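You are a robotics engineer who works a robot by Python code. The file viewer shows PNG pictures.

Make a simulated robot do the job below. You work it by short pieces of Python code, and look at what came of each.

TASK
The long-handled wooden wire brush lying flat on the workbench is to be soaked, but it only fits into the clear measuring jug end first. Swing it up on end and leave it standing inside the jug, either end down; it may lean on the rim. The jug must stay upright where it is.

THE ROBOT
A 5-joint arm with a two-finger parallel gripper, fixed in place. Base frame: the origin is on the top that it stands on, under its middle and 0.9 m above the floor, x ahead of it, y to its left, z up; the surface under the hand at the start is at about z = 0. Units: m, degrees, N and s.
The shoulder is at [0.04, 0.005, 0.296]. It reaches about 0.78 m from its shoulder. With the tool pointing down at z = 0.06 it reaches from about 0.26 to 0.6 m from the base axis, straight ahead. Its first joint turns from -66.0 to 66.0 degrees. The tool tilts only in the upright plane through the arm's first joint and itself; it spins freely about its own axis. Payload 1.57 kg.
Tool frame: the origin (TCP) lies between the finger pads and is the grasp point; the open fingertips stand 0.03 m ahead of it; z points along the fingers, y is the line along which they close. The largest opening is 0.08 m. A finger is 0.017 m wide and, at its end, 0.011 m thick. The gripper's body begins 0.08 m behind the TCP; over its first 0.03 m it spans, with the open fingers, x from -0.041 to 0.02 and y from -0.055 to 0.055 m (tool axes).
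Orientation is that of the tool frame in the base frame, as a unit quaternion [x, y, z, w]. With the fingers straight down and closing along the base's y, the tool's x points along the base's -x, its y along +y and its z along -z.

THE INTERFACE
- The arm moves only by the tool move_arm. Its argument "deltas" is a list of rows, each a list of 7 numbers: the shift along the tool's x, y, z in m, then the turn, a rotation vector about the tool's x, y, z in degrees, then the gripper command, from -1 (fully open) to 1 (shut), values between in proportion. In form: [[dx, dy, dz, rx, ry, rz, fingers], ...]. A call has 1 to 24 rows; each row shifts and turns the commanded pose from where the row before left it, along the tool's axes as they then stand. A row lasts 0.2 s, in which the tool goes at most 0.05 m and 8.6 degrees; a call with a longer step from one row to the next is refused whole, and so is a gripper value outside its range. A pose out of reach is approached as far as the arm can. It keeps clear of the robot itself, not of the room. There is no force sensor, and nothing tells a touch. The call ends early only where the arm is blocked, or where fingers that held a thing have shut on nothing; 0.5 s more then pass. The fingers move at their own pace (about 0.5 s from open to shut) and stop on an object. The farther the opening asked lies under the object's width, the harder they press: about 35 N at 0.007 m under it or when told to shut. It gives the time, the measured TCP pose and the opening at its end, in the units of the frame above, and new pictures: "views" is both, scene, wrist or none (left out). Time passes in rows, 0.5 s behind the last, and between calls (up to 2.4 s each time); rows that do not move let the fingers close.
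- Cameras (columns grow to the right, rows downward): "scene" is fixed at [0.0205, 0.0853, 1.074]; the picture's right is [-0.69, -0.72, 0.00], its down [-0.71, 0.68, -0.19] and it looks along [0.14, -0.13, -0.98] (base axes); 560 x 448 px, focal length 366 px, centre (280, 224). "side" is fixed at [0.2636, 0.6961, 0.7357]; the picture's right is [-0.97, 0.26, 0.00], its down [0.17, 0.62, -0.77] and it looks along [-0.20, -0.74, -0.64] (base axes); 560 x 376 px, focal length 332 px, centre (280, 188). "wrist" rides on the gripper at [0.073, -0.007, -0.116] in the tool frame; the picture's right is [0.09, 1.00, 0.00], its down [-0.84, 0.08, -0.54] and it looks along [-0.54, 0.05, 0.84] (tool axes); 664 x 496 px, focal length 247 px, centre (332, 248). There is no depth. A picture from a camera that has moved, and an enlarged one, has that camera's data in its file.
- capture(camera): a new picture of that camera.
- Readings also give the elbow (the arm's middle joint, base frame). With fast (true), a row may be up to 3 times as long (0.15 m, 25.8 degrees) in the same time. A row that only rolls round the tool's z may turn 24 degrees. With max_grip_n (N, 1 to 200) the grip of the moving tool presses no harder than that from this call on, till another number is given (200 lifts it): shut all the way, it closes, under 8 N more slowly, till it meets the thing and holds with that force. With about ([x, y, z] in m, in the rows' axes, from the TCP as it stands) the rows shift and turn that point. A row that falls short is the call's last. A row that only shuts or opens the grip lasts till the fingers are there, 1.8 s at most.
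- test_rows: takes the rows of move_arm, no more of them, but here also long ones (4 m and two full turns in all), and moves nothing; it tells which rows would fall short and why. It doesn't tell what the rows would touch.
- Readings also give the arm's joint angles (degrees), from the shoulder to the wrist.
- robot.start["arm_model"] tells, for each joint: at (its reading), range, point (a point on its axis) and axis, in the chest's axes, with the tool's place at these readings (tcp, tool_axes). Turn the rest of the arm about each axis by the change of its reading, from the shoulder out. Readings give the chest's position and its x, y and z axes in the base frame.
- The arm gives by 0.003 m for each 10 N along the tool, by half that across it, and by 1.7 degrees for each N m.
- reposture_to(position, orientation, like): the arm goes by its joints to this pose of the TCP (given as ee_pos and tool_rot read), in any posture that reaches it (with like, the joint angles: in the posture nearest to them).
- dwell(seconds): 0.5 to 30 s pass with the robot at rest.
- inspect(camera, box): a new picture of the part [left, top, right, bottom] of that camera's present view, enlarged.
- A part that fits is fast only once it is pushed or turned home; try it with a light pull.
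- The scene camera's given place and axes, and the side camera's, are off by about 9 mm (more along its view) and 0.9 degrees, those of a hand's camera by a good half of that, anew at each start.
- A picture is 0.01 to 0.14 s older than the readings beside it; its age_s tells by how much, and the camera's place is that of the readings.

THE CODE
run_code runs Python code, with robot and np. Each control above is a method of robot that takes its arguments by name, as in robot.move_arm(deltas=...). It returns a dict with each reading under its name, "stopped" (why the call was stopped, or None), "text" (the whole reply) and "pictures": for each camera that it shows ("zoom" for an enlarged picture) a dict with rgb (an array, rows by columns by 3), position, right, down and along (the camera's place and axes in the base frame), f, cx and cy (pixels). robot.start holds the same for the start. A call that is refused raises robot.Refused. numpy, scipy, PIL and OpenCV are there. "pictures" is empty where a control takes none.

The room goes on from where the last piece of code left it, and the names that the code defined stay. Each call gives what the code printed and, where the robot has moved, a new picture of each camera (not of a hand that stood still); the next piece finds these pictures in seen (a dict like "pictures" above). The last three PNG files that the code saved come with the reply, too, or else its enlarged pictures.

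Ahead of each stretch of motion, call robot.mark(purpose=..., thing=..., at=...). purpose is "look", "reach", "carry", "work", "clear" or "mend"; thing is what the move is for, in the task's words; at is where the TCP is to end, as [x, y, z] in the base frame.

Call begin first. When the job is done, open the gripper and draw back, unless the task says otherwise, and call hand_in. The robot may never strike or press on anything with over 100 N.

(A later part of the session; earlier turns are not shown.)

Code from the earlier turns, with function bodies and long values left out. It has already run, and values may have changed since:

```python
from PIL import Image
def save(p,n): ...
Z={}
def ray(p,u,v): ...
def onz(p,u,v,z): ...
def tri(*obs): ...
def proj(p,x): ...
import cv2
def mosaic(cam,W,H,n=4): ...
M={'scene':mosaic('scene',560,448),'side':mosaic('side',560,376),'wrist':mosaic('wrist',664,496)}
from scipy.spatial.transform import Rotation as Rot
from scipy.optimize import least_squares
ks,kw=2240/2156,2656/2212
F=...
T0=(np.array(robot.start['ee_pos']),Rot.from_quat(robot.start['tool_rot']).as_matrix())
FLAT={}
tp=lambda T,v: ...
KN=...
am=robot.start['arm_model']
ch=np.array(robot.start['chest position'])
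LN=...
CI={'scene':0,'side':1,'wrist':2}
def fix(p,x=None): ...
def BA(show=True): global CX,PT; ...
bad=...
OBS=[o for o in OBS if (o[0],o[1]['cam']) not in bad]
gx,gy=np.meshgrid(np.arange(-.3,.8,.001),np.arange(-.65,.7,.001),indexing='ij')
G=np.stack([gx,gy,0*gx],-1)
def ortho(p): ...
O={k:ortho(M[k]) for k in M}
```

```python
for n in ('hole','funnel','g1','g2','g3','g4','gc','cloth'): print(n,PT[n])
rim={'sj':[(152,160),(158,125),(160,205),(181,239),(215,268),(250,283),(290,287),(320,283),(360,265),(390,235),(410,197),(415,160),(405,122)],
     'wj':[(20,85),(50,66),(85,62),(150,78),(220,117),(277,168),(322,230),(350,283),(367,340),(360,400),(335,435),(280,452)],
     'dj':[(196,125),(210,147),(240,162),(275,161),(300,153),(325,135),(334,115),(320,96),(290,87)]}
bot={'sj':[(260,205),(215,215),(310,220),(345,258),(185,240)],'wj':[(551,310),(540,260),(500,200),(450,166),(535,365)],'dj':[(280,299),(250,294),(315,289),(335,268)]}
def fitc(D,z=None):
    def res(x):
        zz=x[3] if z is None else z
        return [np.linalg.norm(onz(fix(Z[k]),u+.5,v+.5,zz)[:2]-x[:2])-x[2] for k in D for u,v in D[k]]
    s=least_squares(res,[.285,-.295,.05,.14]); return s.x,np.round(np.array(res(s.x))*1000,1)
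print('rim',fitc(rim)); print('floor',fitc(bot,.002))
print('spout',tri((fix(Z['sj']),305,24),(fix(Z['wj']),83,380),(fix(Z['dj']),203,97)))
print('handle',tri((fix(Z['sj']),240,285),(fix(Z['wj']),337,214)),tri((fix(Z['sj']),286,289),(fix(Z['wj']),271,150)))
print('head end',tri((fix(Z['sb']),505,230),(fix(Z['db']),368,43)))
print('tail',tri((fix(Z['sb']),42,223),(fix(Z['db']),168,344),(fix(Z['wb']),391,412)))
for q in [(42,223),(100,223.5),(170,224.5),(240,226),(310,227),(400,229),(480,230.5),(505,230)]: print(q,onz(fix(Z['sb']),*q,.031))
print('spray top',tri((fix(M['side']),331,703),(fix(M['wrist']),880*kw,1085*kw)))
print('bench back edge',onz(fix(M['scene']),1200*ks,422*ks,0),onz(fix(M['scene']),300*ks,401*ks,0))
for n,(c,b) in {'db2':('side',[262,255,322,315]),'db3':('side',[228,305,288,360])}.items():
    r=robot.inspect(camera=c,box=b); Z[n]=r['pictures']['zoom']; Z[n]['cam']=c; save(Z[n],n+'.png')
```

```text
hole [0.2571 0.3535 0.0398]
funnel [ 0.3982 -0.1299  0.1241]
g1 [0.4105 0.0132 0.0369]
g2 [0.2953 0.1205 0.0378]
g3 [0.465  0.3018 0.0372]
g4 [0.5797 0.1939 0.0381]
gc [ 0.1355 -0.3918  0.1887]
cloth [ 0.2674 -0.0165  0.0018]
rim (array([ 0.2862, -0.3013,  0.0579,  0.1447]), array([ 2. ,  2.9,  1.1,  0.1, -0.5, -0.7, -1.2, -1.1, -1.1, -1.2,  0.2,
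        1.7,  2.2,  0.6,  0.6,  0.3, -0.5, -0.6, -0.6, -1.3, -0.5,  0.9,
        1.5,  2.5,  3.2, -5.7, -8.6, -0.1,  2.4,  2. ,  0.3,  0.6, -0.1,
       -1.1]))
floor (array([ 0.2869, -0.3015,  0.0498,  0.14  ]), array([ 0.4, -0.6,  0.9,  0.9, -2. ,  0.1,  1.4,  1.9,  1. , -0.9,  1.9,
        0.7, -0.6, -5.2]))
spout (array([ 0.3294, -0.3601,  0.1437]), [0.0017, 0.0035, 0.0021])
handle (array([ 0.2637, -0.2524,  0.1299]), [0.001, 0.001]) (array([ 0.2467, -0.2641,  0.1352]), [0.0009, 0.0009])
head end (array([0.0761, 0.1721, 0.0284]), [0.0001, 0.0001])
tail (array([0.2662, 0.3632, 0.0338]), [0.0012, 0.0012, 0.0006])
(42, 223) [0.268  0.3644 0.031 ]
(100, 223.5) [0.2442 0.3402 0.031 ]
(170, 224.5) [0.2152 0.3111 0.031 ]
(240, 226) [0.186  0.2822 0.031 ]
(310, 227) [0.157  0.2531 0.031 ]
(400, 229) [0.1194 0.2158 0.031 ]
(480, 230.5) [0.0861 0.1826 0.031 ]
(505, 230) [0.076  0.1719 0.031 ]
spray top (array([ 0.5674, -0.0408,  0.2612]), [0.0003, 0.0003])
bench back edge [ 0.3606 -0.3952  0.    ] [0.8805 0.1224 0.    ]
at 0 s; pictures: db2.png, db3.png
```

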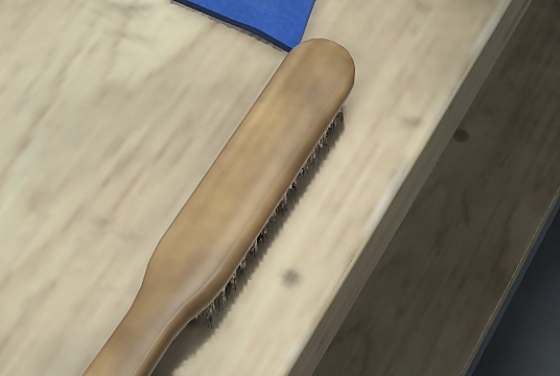

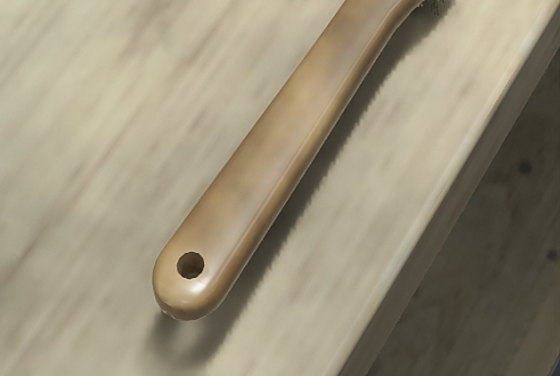

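```python
R0=np.diag([-1.,1,-1])
def pose(c):
    az,r,z,ph,ro=c
    R=Rot.from_euler('z',az,degrees=True).as_matrix()@Rot.from_euler('y',-ph,degrees=True).as_matrix()@R0@Rot.from_euler('z',ro,degrees=True).as_matrix()
    return np.array([r*np.cos(np.radians(az)),r*np.sin(np.radians(az)),z]),R
def rows(c0,cs,ws):
    p,R=pose(c0); out=[]
    for c,w in zip(cs,np.broadcast_to(ws,len(cs))):
        q,S=pose(c); out.append([float(v) for v in (*(R.T@(q-p)),*Rot.from_matrix(R.T@S).as_rotvec(degrees=True),np.clip(1-w/.04,-1,1))]); p,R=q,S
    return out
def lim(rs):
    a=np.array(rs); return len(a),np.linalg.norm(a[:,:3],axis=1).max().round(4),np.linalg.norm(a[:,3:6],axis=1).max().round(2)
ease=lambda n:(1-np.cos(np.pi*np.arange(1,n+1)/n))/2
def bez(P,t):
    from math import comb
    P=np.array(P,float);n=len(P)-1
    return sum(comb(n,i)*((1-t)**(n-i)*t**i)[:,None]*P[i] for i in range(n+1))
def grasp(head,tail,L=.21,ph=-22,ahead=.010):
    b=(tail-head)/np.linalg.norm(tail-head); g=head+L*b
    az=np.degrees(np.arctan2(g[1],g[0])); _,R=pose([az,0,0,ph,0]); bt=R.T@(-b)
    ro=np.degrees(np.arctan2(bt[1],bt[0])); p=g-ahead*R[:,2]
    return np.array([az,np.hypot(*p[:2]),p[2],ph,ro])
def back(c,d):
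    c=np.array(c,float); c[1]-=d*np.sin(np.radians(c[3])); c[2]+=d*np.cos(np.radians(c[3])); return c
head=np.array([.076,.172,.031]); tail=np.array([.267,.3637,.0325])
C0=np.array([6.9,.3394,.3945,0,6.9]); Cg=grasp(head,tail); Cp=back(Cg,.085); print(Cg,Cp,pose(Cg))
t=ease(15); path=bez([C0,[40,.40,.36,-12,9],back(Cg,.2),Cp],t); r1=rows(C0,path,.08+(.056-.08)*t); print(lim(r1))
print(robot.test_rows(deltas=r1)['text'])
J=np.array([.2865,-.3014]); Jaz=np.degrees(np.arctan2(J[1],J[0])); Jr=np.linalg.norm(J)
def place(s0,z0,al,L=.21,phg=-22,ahead=.01):
    a=np.radians(al); return back([Jaz,Jr+s0+L*np.sin(a),z0+L*np.cos(a),phg+90-al,0],ahead)
chk=[Cp,Cg,Cg+[0,0,.1,0,0],[20,.41,.34,30,4],place(-.015,.18,5),place(-.02,.08,12),place(-.025,.006,21)]
print(np.array(chk)); print(robot.test_rows(deltas=rows(C0,chk,.05))['text'])
```

```text
[ 55.0457   0.3951   0.0414 -22.      10.7281] [ 55.0457   0.4269   0.1202 -22.      10.7281] (array([0.2264, 0.3238, 0.0414]), array([[-0.6745, -0.7064, -0.2146],
       [-0.64  ,  0.7044, -0.307 ],
       [ 0.3681, -0.0697, -0.9272]]))
(15, np.float64(0.0529), np.float64(6.65))
every row is in reach
[[ 55.0457   0.4269   0.1202 -22.      10.7281]
 [ 55.0457   0.3951   0.0414 -22.      10.7281]
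 [ 55.0457   0.3951   0.1414 -22.      10.7281]
 [ 20.       0.41     0.34    30.       4.    ]
 [-46.4518   0.4102   0.3937  63.       0.    ]
 [-46.4518   0.4312   0.291   56.       0.    ]
 [-46.4518   0.4588   0.2089  47.       0.    ]]
would fall short: row 4, 5 (row 4: the arm can't take that pose from this posture; short by 0.224 m and 46.0 degrees; another posture of the arm reaches the last pose)
at 0 s; pictures: scene, wrist, side
```

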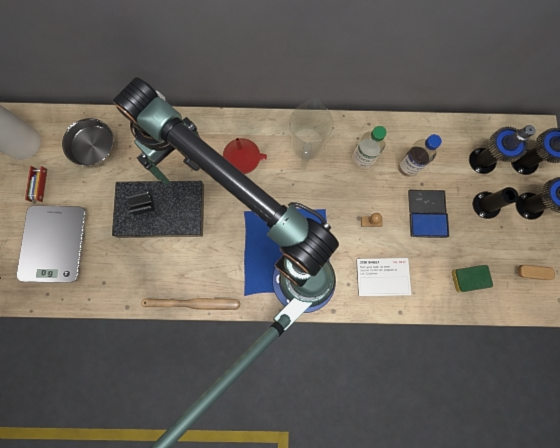

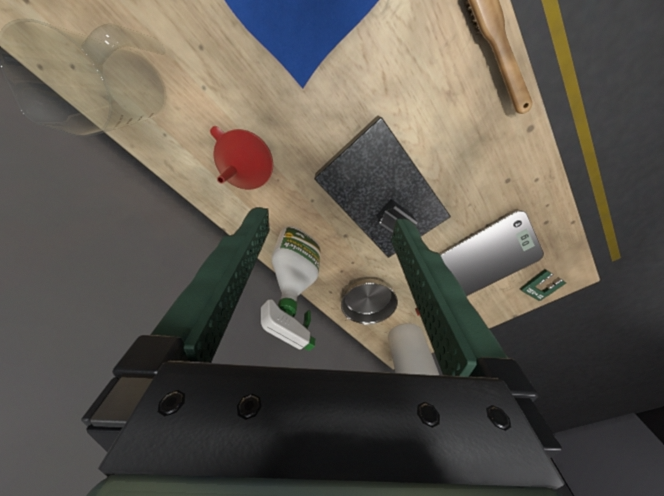

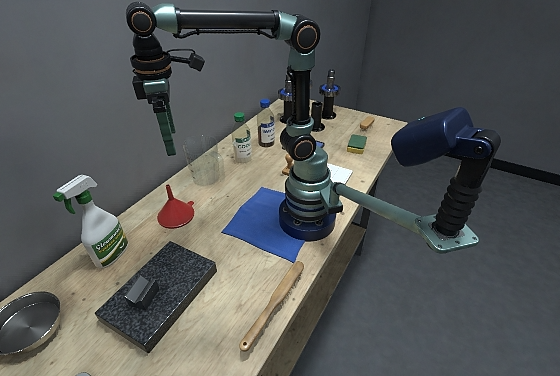

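```python
def ik(c):
    az,r,z,ph,ro=c; p=np.radians(ph)
    w=np.array([r-.215*np.sin(p)-.04,z+.215*np.cos(p)-.2961]); d=np.linalg.norm(w); a,b=.2587,np.hypot(.2985,.0539)
    u=np.degrees(np.arctan2(w[1],w[0])+np.arccos((a*a+d*d-b*b)/(2*a*d))); e=180-np.degrees(np.arccos((a*a+b*b-d*d)/(2*a*b)))
    j2=-5.06+(89.78-u); j3=89.34+e-(89.78-10.24); return np.array([-az,j2,j3,180-ph-j2-j3,ro]).round(1)
for c in [C0]+chk: print(ik(c))
tt=np.arange(1,19)/18
car=bez([Cg,Cg+[0,0,.17,15,0],[20,.43,.41,55,2],place(-.015,.18,5)],tt)
seq=[[6.9,.39,.2,0,6.9],[55,.39,.2,0,10],Cg]+list(car)+[place(-.02,.08,12),place(-.025,.006,21)]
print(robot.test_rows(deltas=rows(C0,seq,.05))['text'])
```

```text
[-6.9 -5.  89.2 95.9  6.9]
[-55.   45.1  77.3  79.7  10.7]
[-55.   49.5  87.3  65.1  10.7]
[-55.   36.2  87.7  78.1  10.7]
[-20.  -14.1 113.5  50.7   4. ]
[ 46.5 -33.7 134.3  16.4   0. ]
[ 46.5 -18.1 139.5   2.6   0. ]
[ 46.5   1.7 133.5  -2.1   0. ]
every row is in reach
at 0 s; pictures: scene, wrist, side
```

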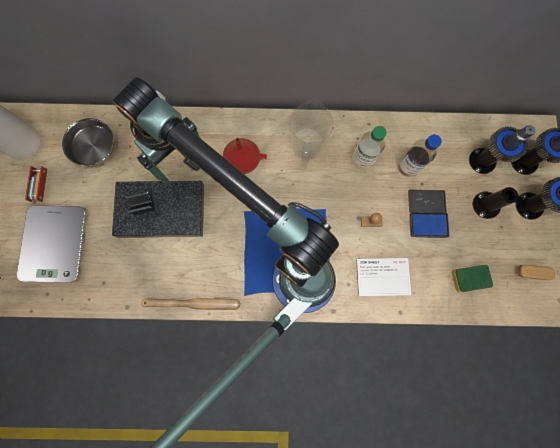

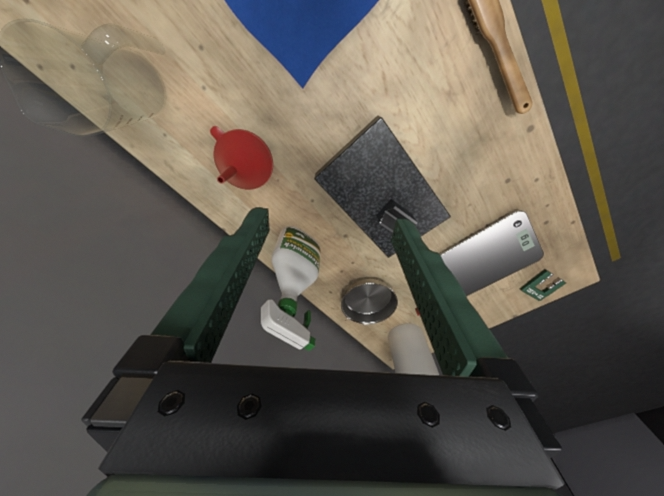

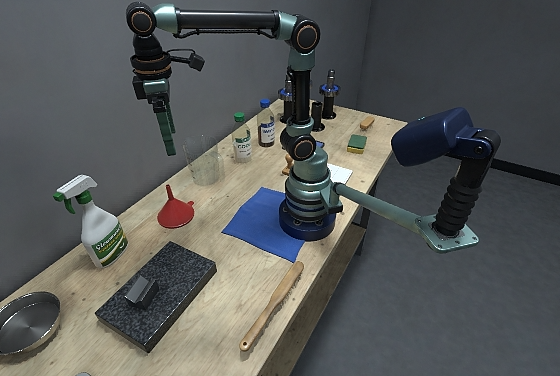

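```python
t=ease(17); path=bez([C0,[36,.39,.33,-12,9],back(Cg,.18),Cp],t); r1=rows(C0,path,.08+(.056-.08)*t); print(lim(r1))
robot.mark(purpose='reach',thing='wire brush',at=[float(v) for v in pose(Cg)[0]])
r=robot.move_arm(deltas=r1,views='none'); CUR=Cp.copy()
def state(r):
    p=np.array(r['ee_pos']);R=Rot.from_quat(r['tool_rot']).as_matrix(); az=np.degrees(np.arctan2(p[1],p[0]))
    L=Rot.from_euler('z',-az,degrees=True).as_matrix()@R; ph=np.degrees(np.arctan2(L[0,2],-L[2,2])); Q=pose([az,0,0,ph,0])[1].T@R
    return (p,R),np.array([az,np.hypot(*p[:2]),p[2],ph,np.degrees(np.arctan2(Q[1,0],Q[0,0]))])
T1,c=state(r); print(r['text'],c,CUR)
```

```text
(17, np.float64(0.0471), np.float64(5.77))
time_s: 3.8
ee_pos: [0.2447, 0.3496, 0.1195]
tool_rot: [-0.369, 0.909, -0.105, -0.162]
opening: 0.0561
joint angles: [-55.0, 45.4, 0.0, 76.9, 0.0, 79.9, 10.8]
elbow: [0.1389, 0.1979, 0.4598]
joints allow a turn about the tool's z of: [160.0, -180.0]
chest position: [-0.0008, 0.0001, 0.2961]
chest axes: [[1.0, 0.0, 0.0], [0.0, 1.0, 0.0], [0.0, 0.0, 1.0]] [ 55.0102   0.4267   0.1195 -22.2651  10.8242] [ 55.0457   0.4269   0.1202 -22.      10.7281]
at 4 s; pictures: scene, wrist, side
```

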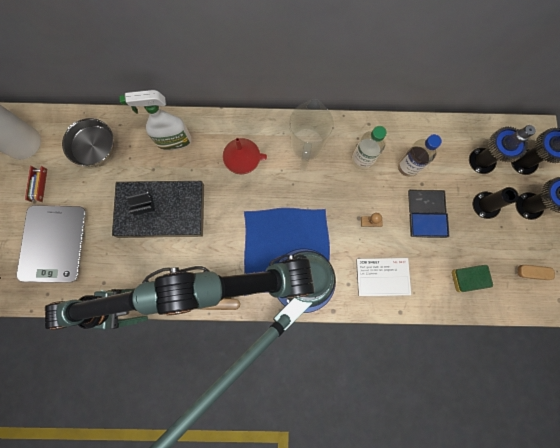

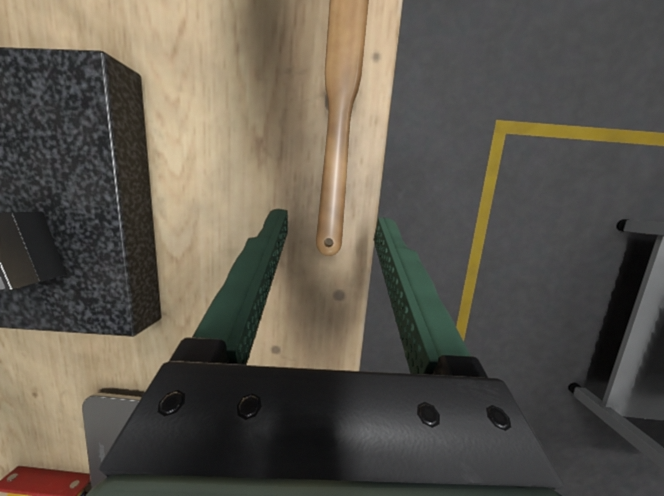

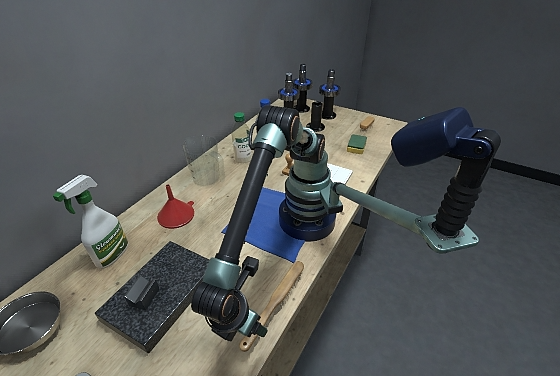

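```python
def zoom(c,b,T=None):
    p=robot.inspect(camera=c,box=b)['pictures']['zoom']; p['cam']=c; p['T']=T; return p
def over(p,pts,n,col=(255,0,0)):
    im=np.ascontiguousarray(p['rgb']).astype(np.uint8).copy()
    for u,v in proj(fix(p),np.array(pts))-.5:
        if abs(u)<5000 and abs(v)<5000: cv2.circle(im,(int(round(u)),int(round(v))),1,col,-1)
    Image.fromarray(im).save(n)
pts=[PT[n] for n in ('hole','E','F','G','g2','g3')]+[head+(tail-head)*s for s in np.linspace(0,1,15)]
Z['w1']=zoom('wrist',[250,190,416,314],T1); over(Z['w1'],pts,'a.png')
Z['w2']=zoom('wrist',[260,30,426,154],T1); over(Z['w2'],pts,'b.png')
print(proj(fix(Z['w1']),np.array(pts[:3])),proj(fix(Z['w2']),np.array(pts[:3])))
```

```text
[[ 315.6737  212.7161]
 [ 507.1398 -528.3631]
 [ 355.8595  421.8034]] [[ 275.6737  852.7161]
 [ 467.1398  111.6369]
 [ 315.8595 1061.8034]]
at 4 s; pictures: a.png, b.png
```

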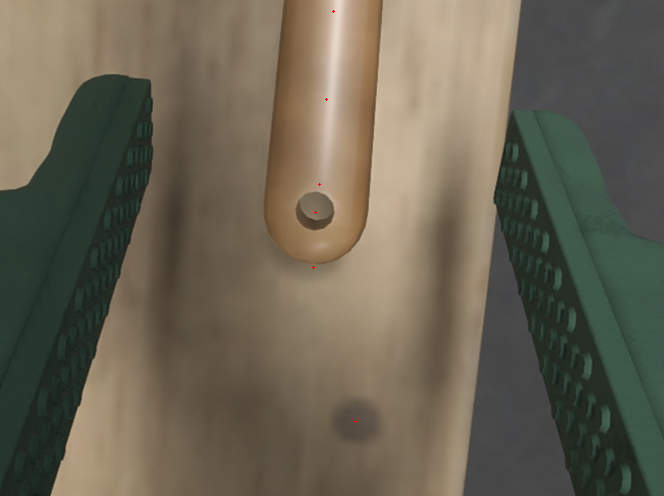

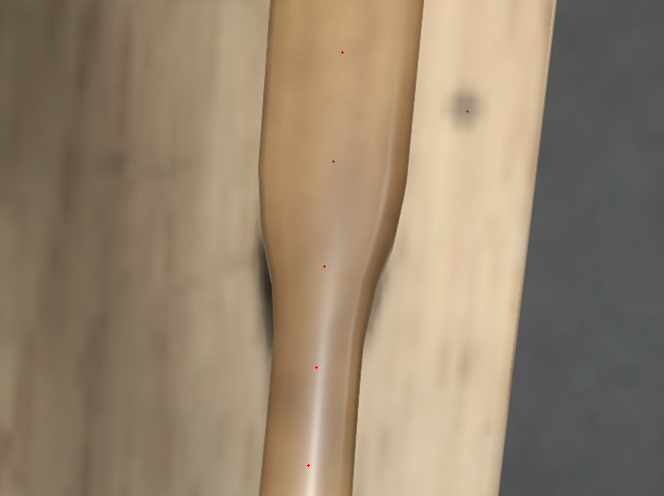

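```python
LG=.2
Cg=grasp(head,tail,L=LG); t=ease(6); path=CUR+(Cg-CUR)*t[:,None]
rs=rows(CUR,path,.056)+[[0,0,0,0,0,0,1]]; print(lim(rs))
robot.mark(purpose='reach',thing='wire brush',at=[float(v) for v in pose(Cg)[0]])
r=robot.move_arm(deltas=rs,views='none'); CUR=Cg.copy()
T2,c=state(r); print(r['text'],r['stopped'],c,CUR)
Z['w3']=zoom('wrist',[132,0,532,300],T2); over(Z['w3'],pts,'a.png')
Z['d3']=zoom('side',[215,250,335,360]); over(Z['d3'],pts,'b.png')
```

```text
(7, np.float64(0.0223), np.float64(0.03))
time_s: 6.1
ee_pos: [0.2189, 0.315, 0.0414]
tool_rot: [-0.369, 0.909, -0.105, -0.162]
opening: 0.0205
joint angles: [-55.1, 48.0, 0.0, 90.5, 0.0, 63.7, 11.0]
elbow: [0.1404, 0.2013, 0.4505]
joints allow a turn about the tool's z of: [160.0, -180.0]
chest position: [-0.0008, 0.0001, 0.2961]
chest axes: [[1.0, 0.0, 0.0], [0.0, 1.0, 0.0], [0.0, 0.0, 1.0]] None [ 55.2038   0.3836   0.0414 -22.2651  11.0033] [ 55.305    0.3853   0.0414 -22.      11.0069]
at 6 s; pictures: scene, wrist, side, a.png, b.png
```

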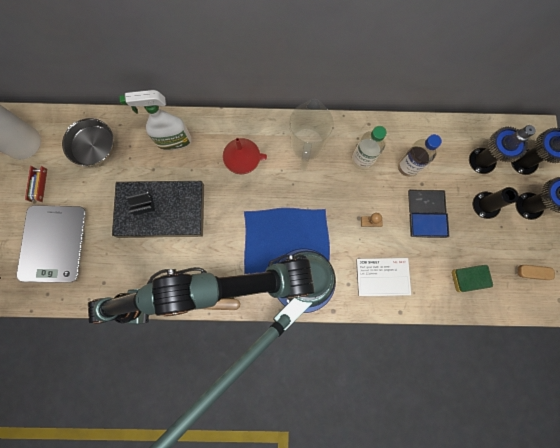

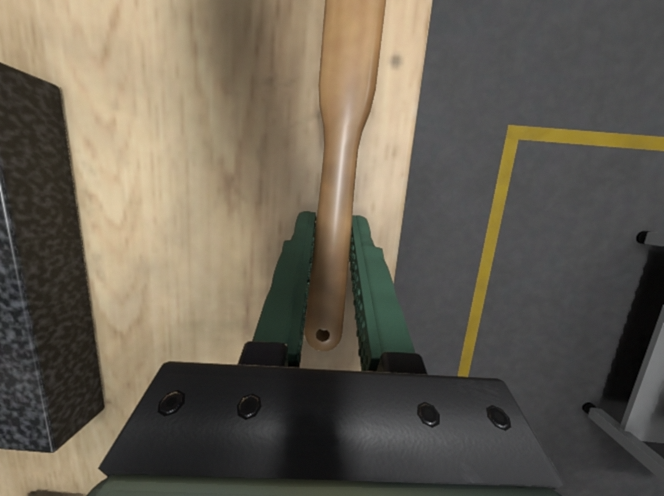

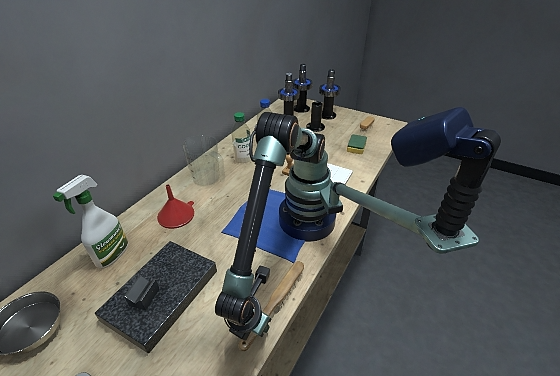

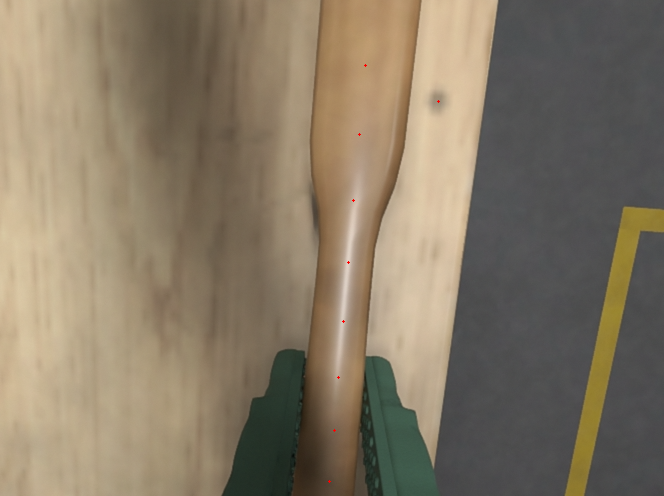

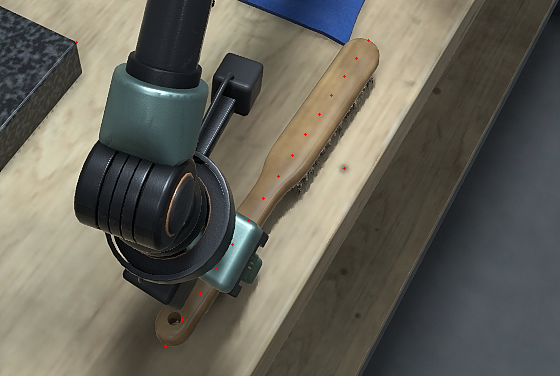

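```python
b=(tail-head)/np.linalg.norm(tail-head); dn=np.array([0,0,-1.]); sd=np.cross(b,dn)
loc=lambda X:T2[1].T@(X-T2[0])
BR={'head':loc(head),'tail':loc(tail),'br0':loc(head+.012*b+.031*dn),'br1':loc(head+.128*b+.032*dn),'hole':loc(PT['hole'])}
print(BR)
Ca=place(-.018,.18,6,L=LG)
def retime(P,n,ramp=.22):
    u=np.linspace(0,1,400); c=bez(P,u); ps=[pose(k) for k in c]
    ds=[np.hypot(np.linalg.norm(ps[i+1][0]-ps[i][0])/.05,np.degrees(Rot.from_matrix(ps[i][1].T@ps[i+1][1]).magnitude())/8.6) for i in range(399)]
    s=np.r_[0,np.cumsum(ds)]; s/=s[-1]
    v=np.sin(np.pi/2*np.clip(np.minimum(u,1-u)/ramp,0,1)); w=np.cumsum(v); w/=w[-1]
    uu=np.interp(np.interp(np.arange(1,n+1)/n,u,w),s,u); uu[-1]=1
    return bez(P,uu)
car=retime([CUR,CUR+[0,0,.14,0,0],[48,.40,.39,45,3],[0,.41,.40,60,0],Ca],24)
rs=rows(CUR,car,0); print(lim(rs))
for c in car:
    T=pose(c); print(c,tp(T,BR['head']),tp(T,BR['br0'])[2].round(3),tp(T,BR['tail']),ik(c))
print(robot.test_rows(deltas=rs)['text'])
```

```text
{'head': array([0.1837, 0.0006, 0.0851]), 'tail': array([-0.0668,  0.0011, -0.0173]), 'br0': array([0.161 , 0.0028, 0.1092]), 'br1': array([0.0533, 0.0031, 0.0662]), 'hole': array([-0.051 ,  0.0004, -0.0188])}
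(24, np.float64(0.0471), np.float64(7.97))
[ 55.292    0.3853   0.0509 -21.8892  10.9936] [0.0768 0.1735 0.0391] 0.008 [0.2674 0.3656 0.0424] [-55.3  46.4  90.9  64.6  11. ]
[ 55.1173   0.3856   0.0764 -20.6407  10.8434] [0.078  0.1734 0.0604] 0.03 [0.2687 0.3652 0.0694] [-55.1  41.7  92.9  66.1  10.8]
[ 54.4786   0.3864   0.112  -17.0981  10.4138] [0.0822 0.1733 0.0838] 0.054 [0.273  0.3635 0.1092] [-54.5  34.1  96.4  66.5  10.4]
[ 53.1209   0.3877   0.1512 -11.3425   9.7082] [0.0909 0.1738 0.1034] 0.075 [0.2818 0.3585 0.1552] [-53.1  25.1 100.7  65.6   9.7]
[50.944   0.3895  0.1897 -4.1882  8.8206] [0.1052 0.1753 0.1181] 0.092 [0.2949 0.3489 0.2022] [-50.9  15.7 104.9  63.6   8.8]
[48.028   0.3914  0.2246  3.4099  7.8656] [0.1246 0.177  0.1289] 0.106 [0.3114 0.3341 0.2459] [-48.    7.2 108.5  60.9   7.9]
[44.4567  0.3934  0.2554 10.9418  6.9062] [0.1487 0.1777 0.1373] 0.118 [0.3299 0.314  0.285 ] [-44.5  -0.4 111.6  57.8   6.9]
[40.272   0.3954  0.2823 18.1869  5.9706] [0.1768 0.1756 0.1445] 0.129 [0.3496 0.2885 0.3196] [-40.3  -6.9 114.4  54.3   6. ]
[35.5336  0.3974  0.3056 24.979   5.081 ] [0.2079 0.1692 0.1513] 0.139 [0.3694 0.2579 0.3495] [-35.5 -12.4 116.9  50.6   5.1]
[30.3183  0.3992  0.3254 31.1993  4.2543] [0.2402 0.157  0.1577] 0.149 [0.3881 0.2224 0.3747] [-30.3 -17.1 119.2  46.7   4.3]
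[24.7123  0.4009  0.3418 36.7769  3.5018] [0.2722 0.1383 0.1639] 0.158 [0.4046 0.1829 0.3956] [-24.7 -20.9 121.3  42.8   3.5]
[18.8005  0.4025  0.3551 41.6857  2.8295] [0.3018 0.113  0.1696] 0.167 [0.4181 0.14   0.4124] [-18.8 -23.9 123.3  39.    2.8]
[12.6588  0.404   0.3657 45.9348  2.2388] [0.3275 0.0815 0.1746] 0.174 [0.4277 0.0945 0.4257] [-12.7 -26.4 125.1  35.3   2.2]
[ 6.351   0.4052  0.3738 49.5571  1.728 ] [0.348  0.0449 0.1789] 0.181 [0.4328 0.0472 0.4359] [ -6.4 -28.3 126.8  32.    1.7]
[-0.0731  0.4063  0.3798 52.5995  1.2933] [0.3624 0.0043 0.1823] 0.186 [ 0.4332 -0.001   0.4434] [  0.1 -29.7 128.3  28.9   1.3]
[-6.5755  0.4073  0.384  55.1145  0.9301] [ 0.37   -0.039   0.1847] 0.189 [ 0.4285 -0.0494  0.4487] [  6.6 -30.8 129.6  26.1   0.9]
[-13.1283   0.4081   0.3866  57.156    0.6336] [ 0.3706 -0.0837  0.1861] 0.192 [ 0.4186 -0.0973  0.4521] [ 13.1 -31.6 130.8  23.6   0.6]
[-19.7109   0.4088   0.3879  58.7759   0.3989] [ 0.3643 -0.1285  0.1867] 0.194 [ 0.4037 -0.144   0.454 ] [ 19.7 -32.2 131.9  21.5   0.4]
[-26.3061   0.4093   0.388   60.0231   0.2219] [ 0.3512 -0.1722  0.1864] 0.194 [ 0.3837 -0.1888  0.4546] [ 26.3 -32.6 132.9  19.7   0.2]
[-32.6952   0.4096   0.3873  60.9198   0.1017] [ 0.3326 -0.2124  0.1854] 0.194 [ 0.3598 -0.2298  0.4541] [ 32.7 -32.9 133.7  18.2   0.1]
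[-38.3434   0.4098   0.3861  61.4903   0.0349] [ 0.3117 -0.2457  0.1841] 0.192 [ 0.3351 -0.2638  0.4531] [ 38.3 -33.  134.4  17.1   0. ]
[-42.752    0.4099   0.3848  61.8087   0.0072] [ 0.2927 -0.2698  0.1828] 0.191 [ 0.3137 -0.2885  0.4519] [ 42.8 -33.  134.9  16.4   0. ]
[-45.5353   0.4099   0.3839  61.9586   0.0004] [ 0.2797 -0.2841  0.1818] 0.19 [ 0.2992 -0.3033  0.451 ] [ 45.5 -33.  135.1  15.9   0. ]
[-46.4518   0.4099   0.3836  62.       0.    ] [ 0.2752 -0.2886  0.1815] 0.19 [ 0.2943 -0.308   0.4507] [ 46.5 -33.  135.2  15.8   0. ]
every row is in reach
at 6 s; pictures: scene, wrist, side
```

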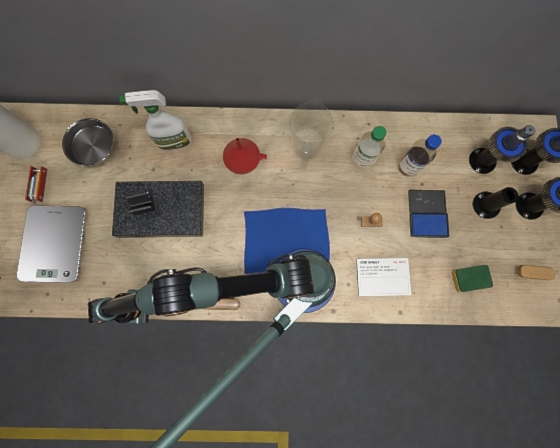

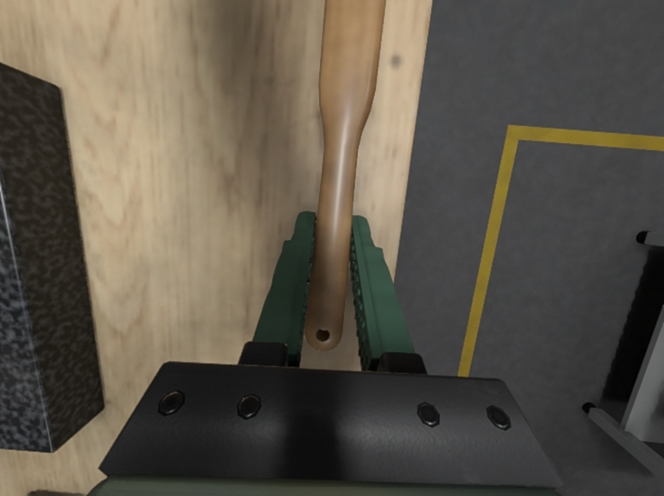

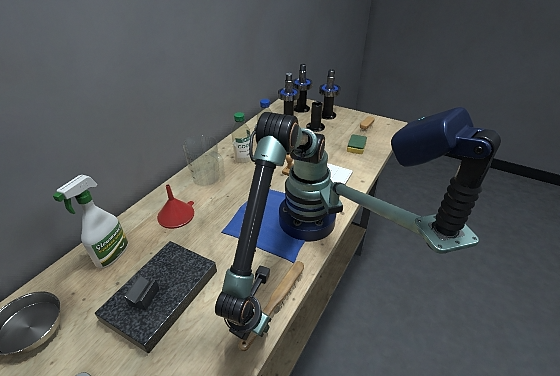

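```python
Cf=place(-.025,.006,21,L=LG)
robot.mark(purpose='carry',thing='wire brush',at=[float(v) for v in pose(Cf)[0]])
r=robot.move_arm(deltas=rs,views='none'); CUR=Ca.copy()
T3,c=state(r); print(r['text'],r['stopped'],c,CUR)
def model(T):
    a=np.linspace(0,2*np.pi,37)
    return [tp(T,BR['head']+(BR['tail']-BR['head'])*s) for s in np.linspace(0,1,15)]+[tp(T,BR['br0']+(BR['br1']-BR['br0'])*s) for s in np.linspace(0,1,6)]+[tp(T,BR['hole'])]+[[J[0]+R*np.cos(k),J[1]+R*np.sin(k),z] for R,z in((.058,.145),(.05,.002)) for k in a]
Z['w4']=zoom('wrist',[132,0,532,300],T3); over(Z['w4'],model(T3),'a.png')
Z['d4']=zoom('side',[90,10,330,200]); over(Z['d4'],model(T3),'b.png')
Z['d5']=zoom('side',[140,75,260,155]); over(Z['d5'],model(T3),'c.png')
```

```text
time_s: 11.3
ee_pos: [0.2842, -0.2956, 0.3841]
tool_rot: [0.336, 0.789, -0.204, 0.473]
opening: 0.0205
joint angles: [46.2, -33.0, 0.0, 135.1, 0.0, 15.8, -0.2]
elbow: [-0.0541, 0.0612, 0.5243]
joints allow a turn about the tool's z of: [170.0, -170.0]
chest position: [-0.0008, 0.0001, 0.2961]
chest axes: [[1.0, 0.0, 0.0], [0.0, 1.0, 0.0], [0.0, 0.0, 1.0]] None [-46.1264   0.4101   0.3841  61.984   -0.1359] [-46.4518   0.4099   0.3836  62.       0.    ]
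at 11 s; pictures: scene, wrist, side, a.png, b.png, c.png
```

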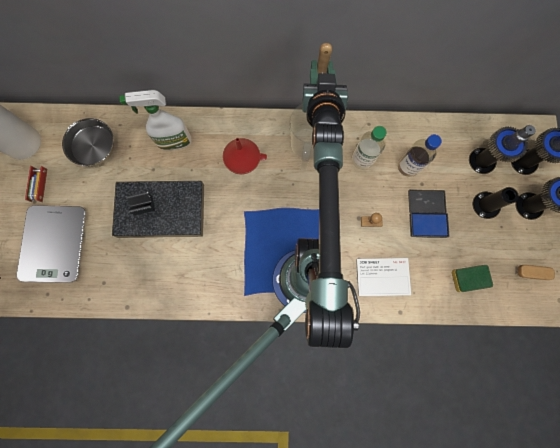

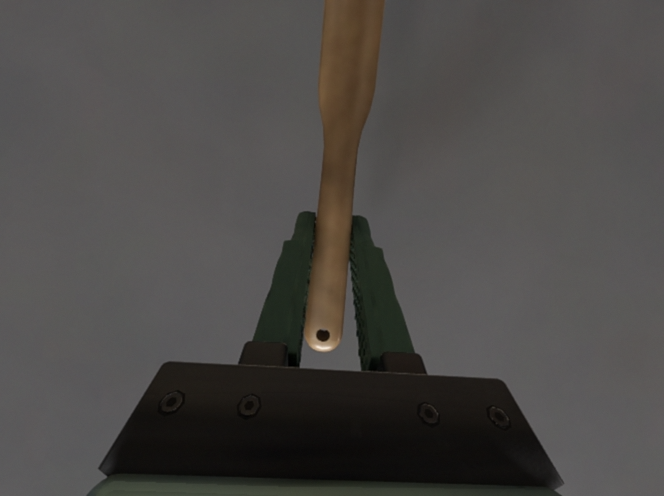

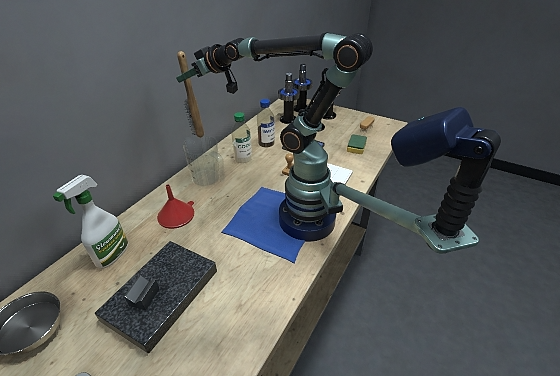

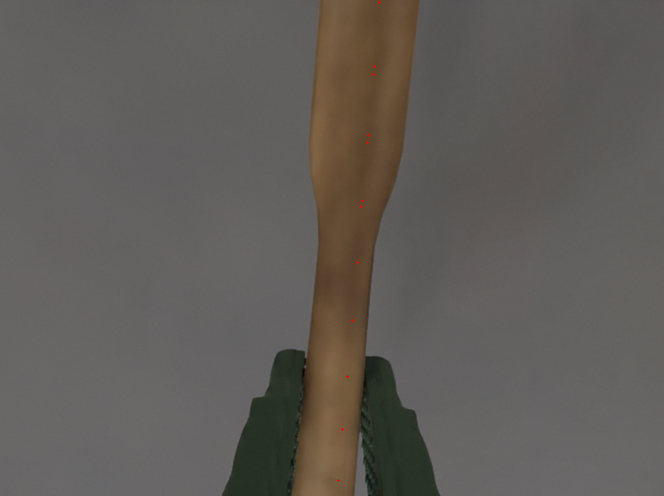

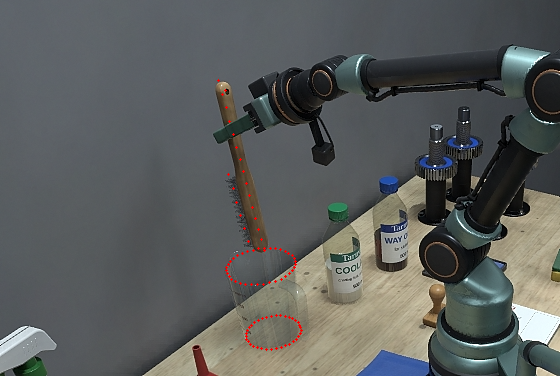

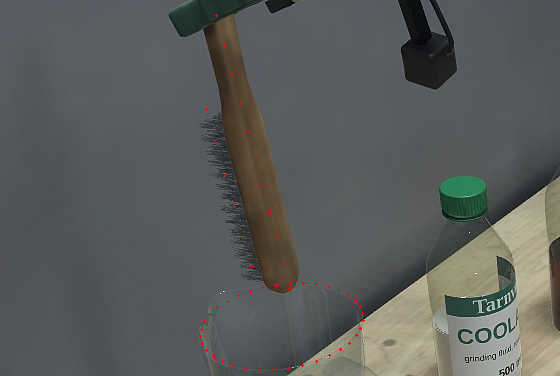

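```python
t=ease(12); A=np.array([-.018,.18,6]); B=np.array([-.028,.007,22])
path=[place(*(A+(B-A)*k),L=LG) for k in t]; rs=rows(CUR,path,0); print(lim(rs))
rad=lambda X:(round(float(np.linalg.norm(X[:2]-J)),4),round(float(X[2]),4))
for c in path:
    T=pose(c); print([rad(tp(T,BR[k])) for k in ('head','br0','br1','tail')],ik(c))
tx=robot.test_rows(deltas=rs)['text']; print(tx)
if 'every row' in tx:
    robot.mark(purpose='carry',thing='wire brush',at=[float(v) for v in pose(path[-1])[0]])
    r=robot.move_arm(deltas=rs,views='none'); CUR=path[-1].copy()
    T4,c=state(r); print(r['text'],r['stopped'],c,CUR)
    Z['w5']=zoom('wrist',[132,0,532,300],T4); over(Z['w5'],model(T4),'a.png')
    Z['d6']=zoom('side',[130,90,280,200]); save(Z['d6'],'b.png')
    Z['d7']=zoom('side',[160,128,250,190]); over(Z['d7'],model(T4),'c.png')
```

```text
(12, np.float64(0.0247), np.float64(2.07))
[(0.0172, 0.1785), (0.015, 0.187), (0.0281, 0.3023), (0.0113, 0.4476)] [ 46.5 -32.6 135.4  15.5   0. ]
[(0.0177, 0.1699), (0.0147, 0.1779), (0.0294, 0.293), (0.0146, 0.4386)] [ 46.5 -31.3 135.8  14.6   0. ]
[(0.0185, 0.1561), (0.0141, 0.1634), (0.0313, 0.2781), (0.0197, 0.424)] [ 46.5 -29.2 136.3  13.2   0. ]
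[(0.0195, 0.1382), (0.0133, 0.1446), (0.0338, 0.2587), (0.0265, 0.4048)] [ 46.5 -26.1 136.9  11.2   0. ]
[(0.0206, 0.1173), (0.0124, 0.1226), (0.0367, 0.236), (0.0343, 0.3823)] [ 46.5 -22.2 137.3   8.9   0. ]
[(0.0219, 0.0948), (0.0113, 0.099), (0.0397, 0.2114), (0.0426, 0.3577)] [ 46.5 -17.6 137.3   6.3   0. ]
[(0.0231, 0.0724), (0.0103, 0.0753), (0.0426, 0.1867), (0.0508, 0.3327)] [ 46.5 -12.7 137.    3.8   0. ]
[(0.0243, 0.0515), (0.0092, 0.0533), (0.0452, 0.1635), (0.0583, 0.3092)] [ 46.5  -7.9 136.4   1.5   0. ]
[(0.0253, 0.0336), (0.0083, 0.0344), (0.0474, 0.1435), (0.0647, 0.2888)] [ 46.5  -3.6 135.6  -0.3   0. ]
[(0.0261, 0.0198), (0.0076, 0.0199), (0.0491, 0.1281), (0.0696, 0.2729)] [ 46.5  -0.2 134.7  -1.6   0. ]
[(0.0265, 0.0111), (0.0072, 0.0108), (0.0501, 0.1183), (0.0726, 0.2629)] [ 46.5   2.  134.2  -2.4   0. ]
[(0.0267, 0.0082), (0.007, 0.0077), (0.0504, 0.115), (0.0737, 0.2595)] [ 46.5   2.7 133.9  -2.7   0. ]
every row is in reach
time_s: 14.0
ee_pos: [0.3172, -0.3316, 0.2077]
tool_rot: [0.361, 0.844, -0.156, 0.364]
opening: 0.0204
joint angles: [46.3, 2.0, 0.0, 133.4, 0.0, -2.0, 0.0]
elbow: [0.0537, -0.0527, 0.5538]
joints allow a turn about the tool's z of: [170.0, -170.0]
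chest position: [-0.0008, 0.0001, 0.2961]
chest axes: [[1.0, 0.0, 0.0001], [0.0, 1.0, -0.0001], [-0.0001, 0.0001, 1.0]] None [-46.2715   0.4589   0.2077  46.6718   0.0172] [-46.4518   0.4556   0.1994  46.       0.    ]
at 14 s; pictures: scene, wrist, side, a.png, b.png, c.png
```

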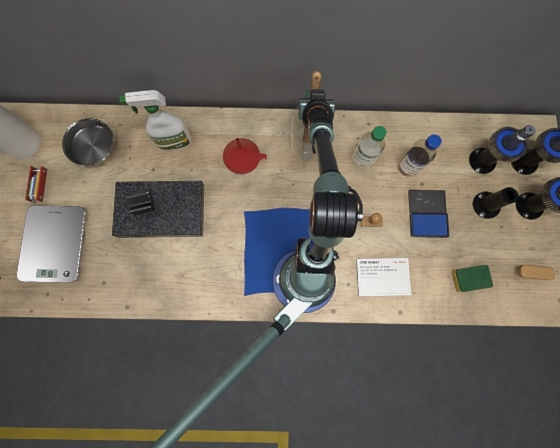

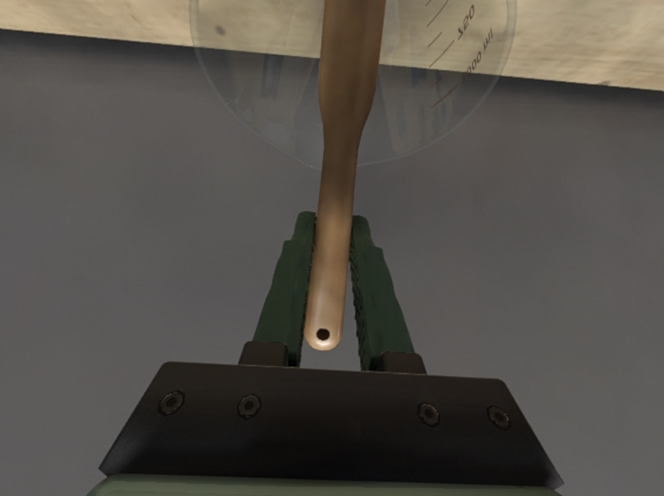

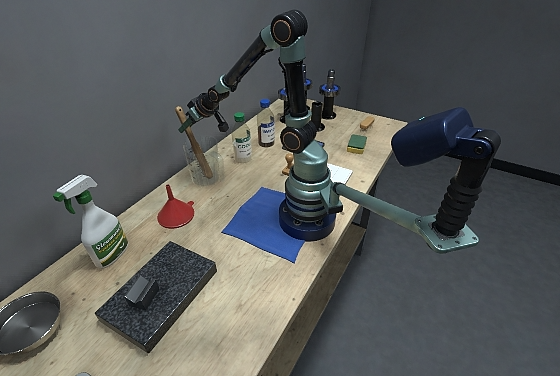

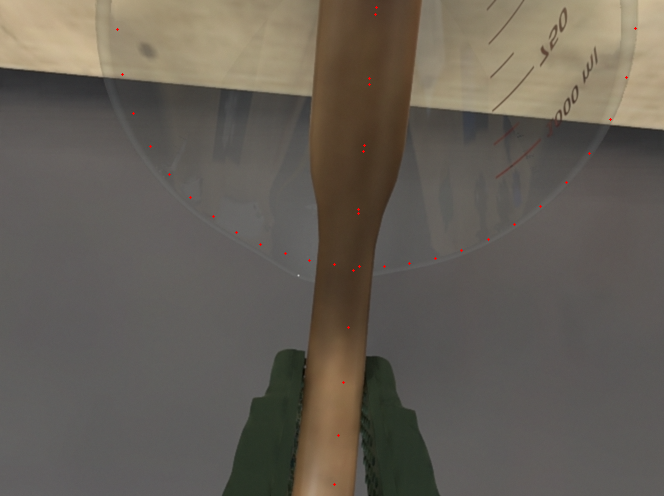

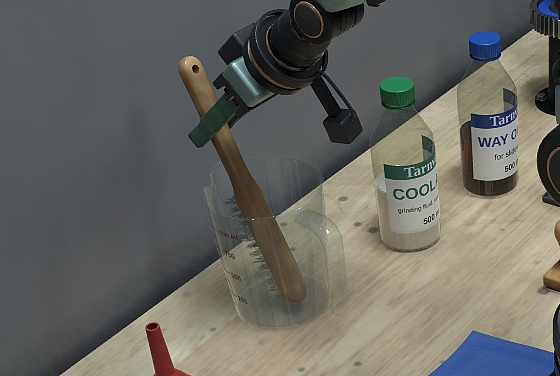

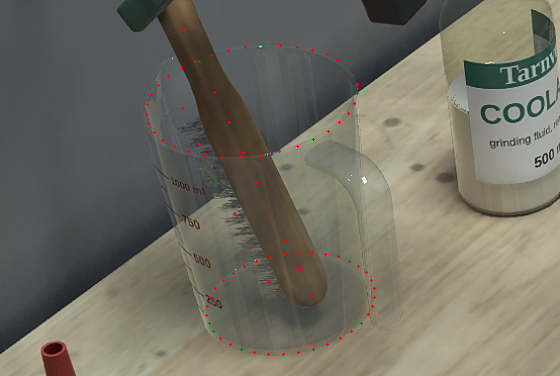

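```python
Cr=CUR+np.array([0,.0026,.0065,0,0])
rs=rows(CUR,[Cr,Cr,Cr,Cr],[0,.024,.036,.056])
robot.mark(purpose='clear',thing='wire brush',at=[float(v) for v in pose(Cr)[0]])
r=robot.move_arm(deltas=rs,views='none'); CUR=Cr.copy()
T5,c=state(r); print(r['text'],r['stopped'],c,CUR)
Z['d8']=zoom('side',[130,90,280,200]); over(Z['d8'],model(T5)[22:],'b.png')
```

```text
time_s: 15.3
ee_pos: [0.3162, -0.3308, 0.2062]
tool_rot: [0.362, 0.847, -0.153, 0.358]
opening: 0.0563
joint angles: [46.3, 2.1, 0.0, 133.0, 0.0, -1.0, 0.0]
elbow: [0.054, -0.0527, 0.5557]
joints allow a turn about the tool's z of: [170.0, -170.0]
chest position: [-0.0008, 0.0001, 0.2961]
chest axes: [[1.0, 0.0, 0.0], [0.0, 1.0, 0.0], [0.0, 0.0, 1.0]] None [-46.2927   0.4576   0.2062  45.8242  -0.0066] [-46.4518   0.4582   0.2059  46.       0.    ]
at 15 s; pictures: scene, wrist, side, b.png
```

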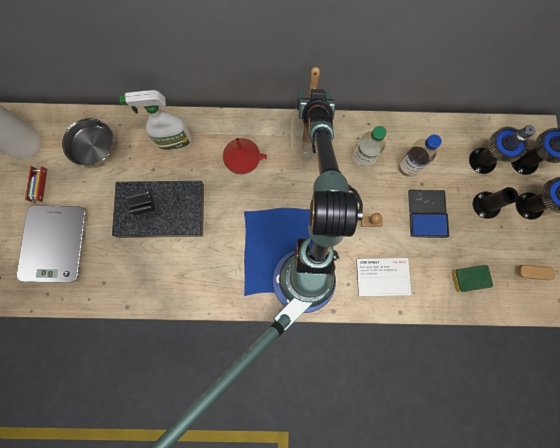

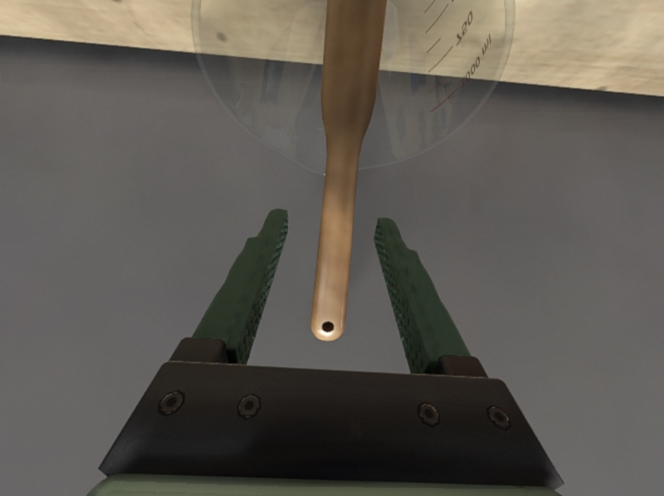

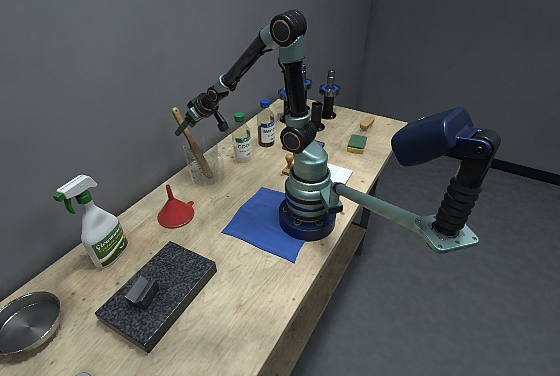

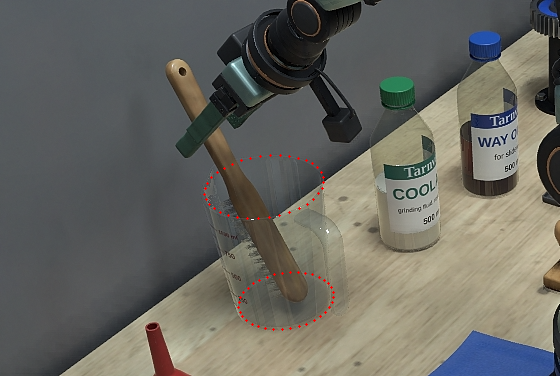

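```python
Ce=np.array([CUR[0],.365,.32,30,0]); t=ease(7)
path=bez([CUR,back(CUR,.09),Ce],t); rs=rows(CUR,path,np.minimum(.08,.064+.06*t)); print(lim(rs),[ik(c)[2] for c in path])
tx=robot.test_rows(deltas=rs)['text']; print(tx)
if 'every row' in tx:
    robot.mark(purpose='clear',thing='wire brush',at=[float(v) for v in pose(Ce)[0]])
    r=robot.move_arm(deltas=rs,views='none'); CUR=Ce.copy()
    T6,c=state(r); print(r['text'],r['stopped'])
    Z['d9']=zoom('side',[130,90,280,200]); over(Z['d9'],model(T6)[22:],'b.png')
    Z['w9']=zoom('wrist',[132,30,532,330],T6); save(Z['w9'],'a.png')
```

```text
(7, np.float64(0.0328), np.float64(4.56)) [np.float64(134.1), np.float64(136.3), np.float64(137.3), np.float64(135.4), np.float64(131.2), np.float64(127.0), np.float64(125.3)]
every row is in reach
time_s: 17.3
ee_pos: [0.2518, -0.2638, 0.319]
tool_rot: [0.381, 0.887, -0.102, 0.238]
opening: 0.0801
joint angles: [46.3, -24.3, 0.0, 125.4, 0.0, 49.0, 0.2]
elbow: [-0.032, 0.0318, 0.5384]
joints allow a turn about the tool's z of: [170.0, -170.0]
chest position: [-0.0008, 0.0001, 0.2961]
chest axes: [[1.0, 0.0, 0.0], [0.0, 1.0, 0.0], [0.0, 0.0, 1.0]] None
at 17 s; pictures: scene, wrist, side, b.png, a.png
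```

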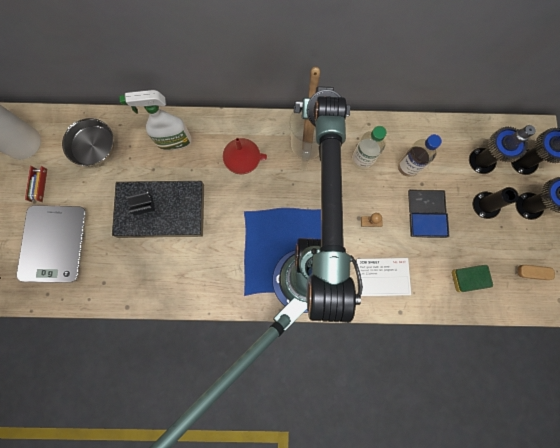

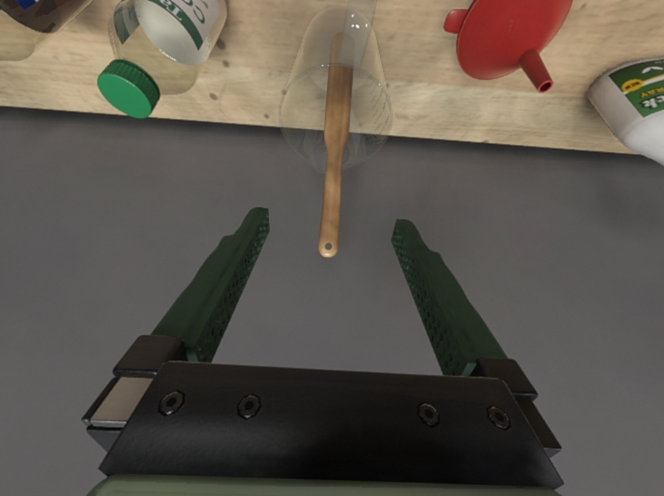

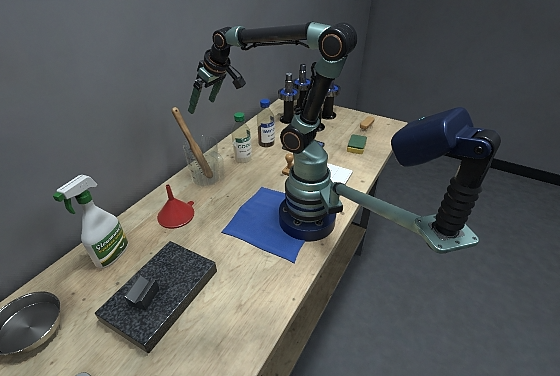

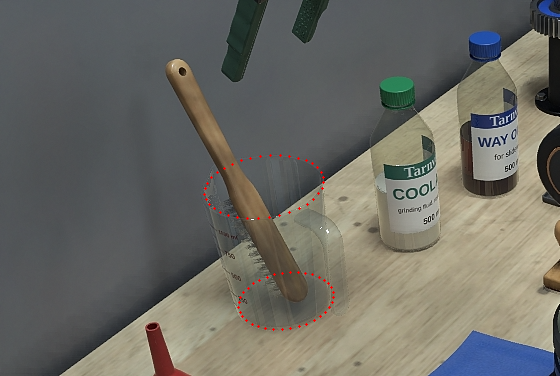

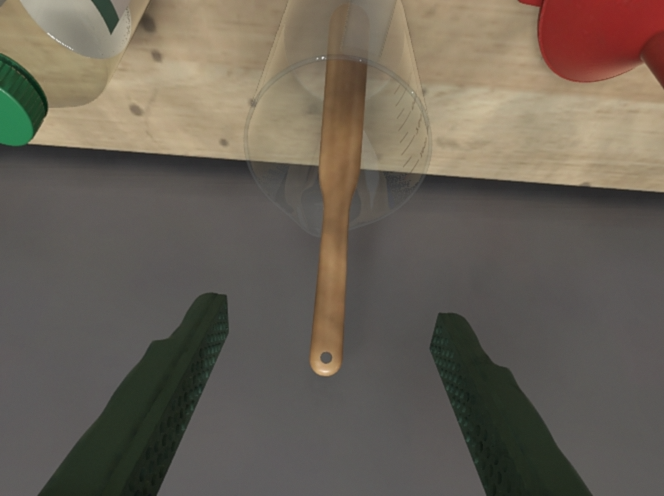

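```python
h,e=tri((fix(Z['d9']),182.5,72),(fix(Z['w9']),326,357)); f,e2=tri((fix(Z['d9']),299,298),(fix(Z['w9']),350,6))
print(h,e,f,e2,'lean',np.degrees(np.arccos((h-f)[2]/np.linalg.norm(h-f))),'top r',np.hypot(*h[:2]),'to TCP',np.linalg.norm(h-T6[0]))
```

```text
[ 0.3442 -0.3596  0.2486] [0.0013, 0.0013] [ 0.2714 -0.2835  0.0143] [0.0018, 0.0018] lean 24.203145033387525 top r 0.4977808754863931 to TCP 0.1505707806979827
at 17 s; pictures: none, as the robot has not moved
```

Request:
hand_in()

```text
Handed in.
```

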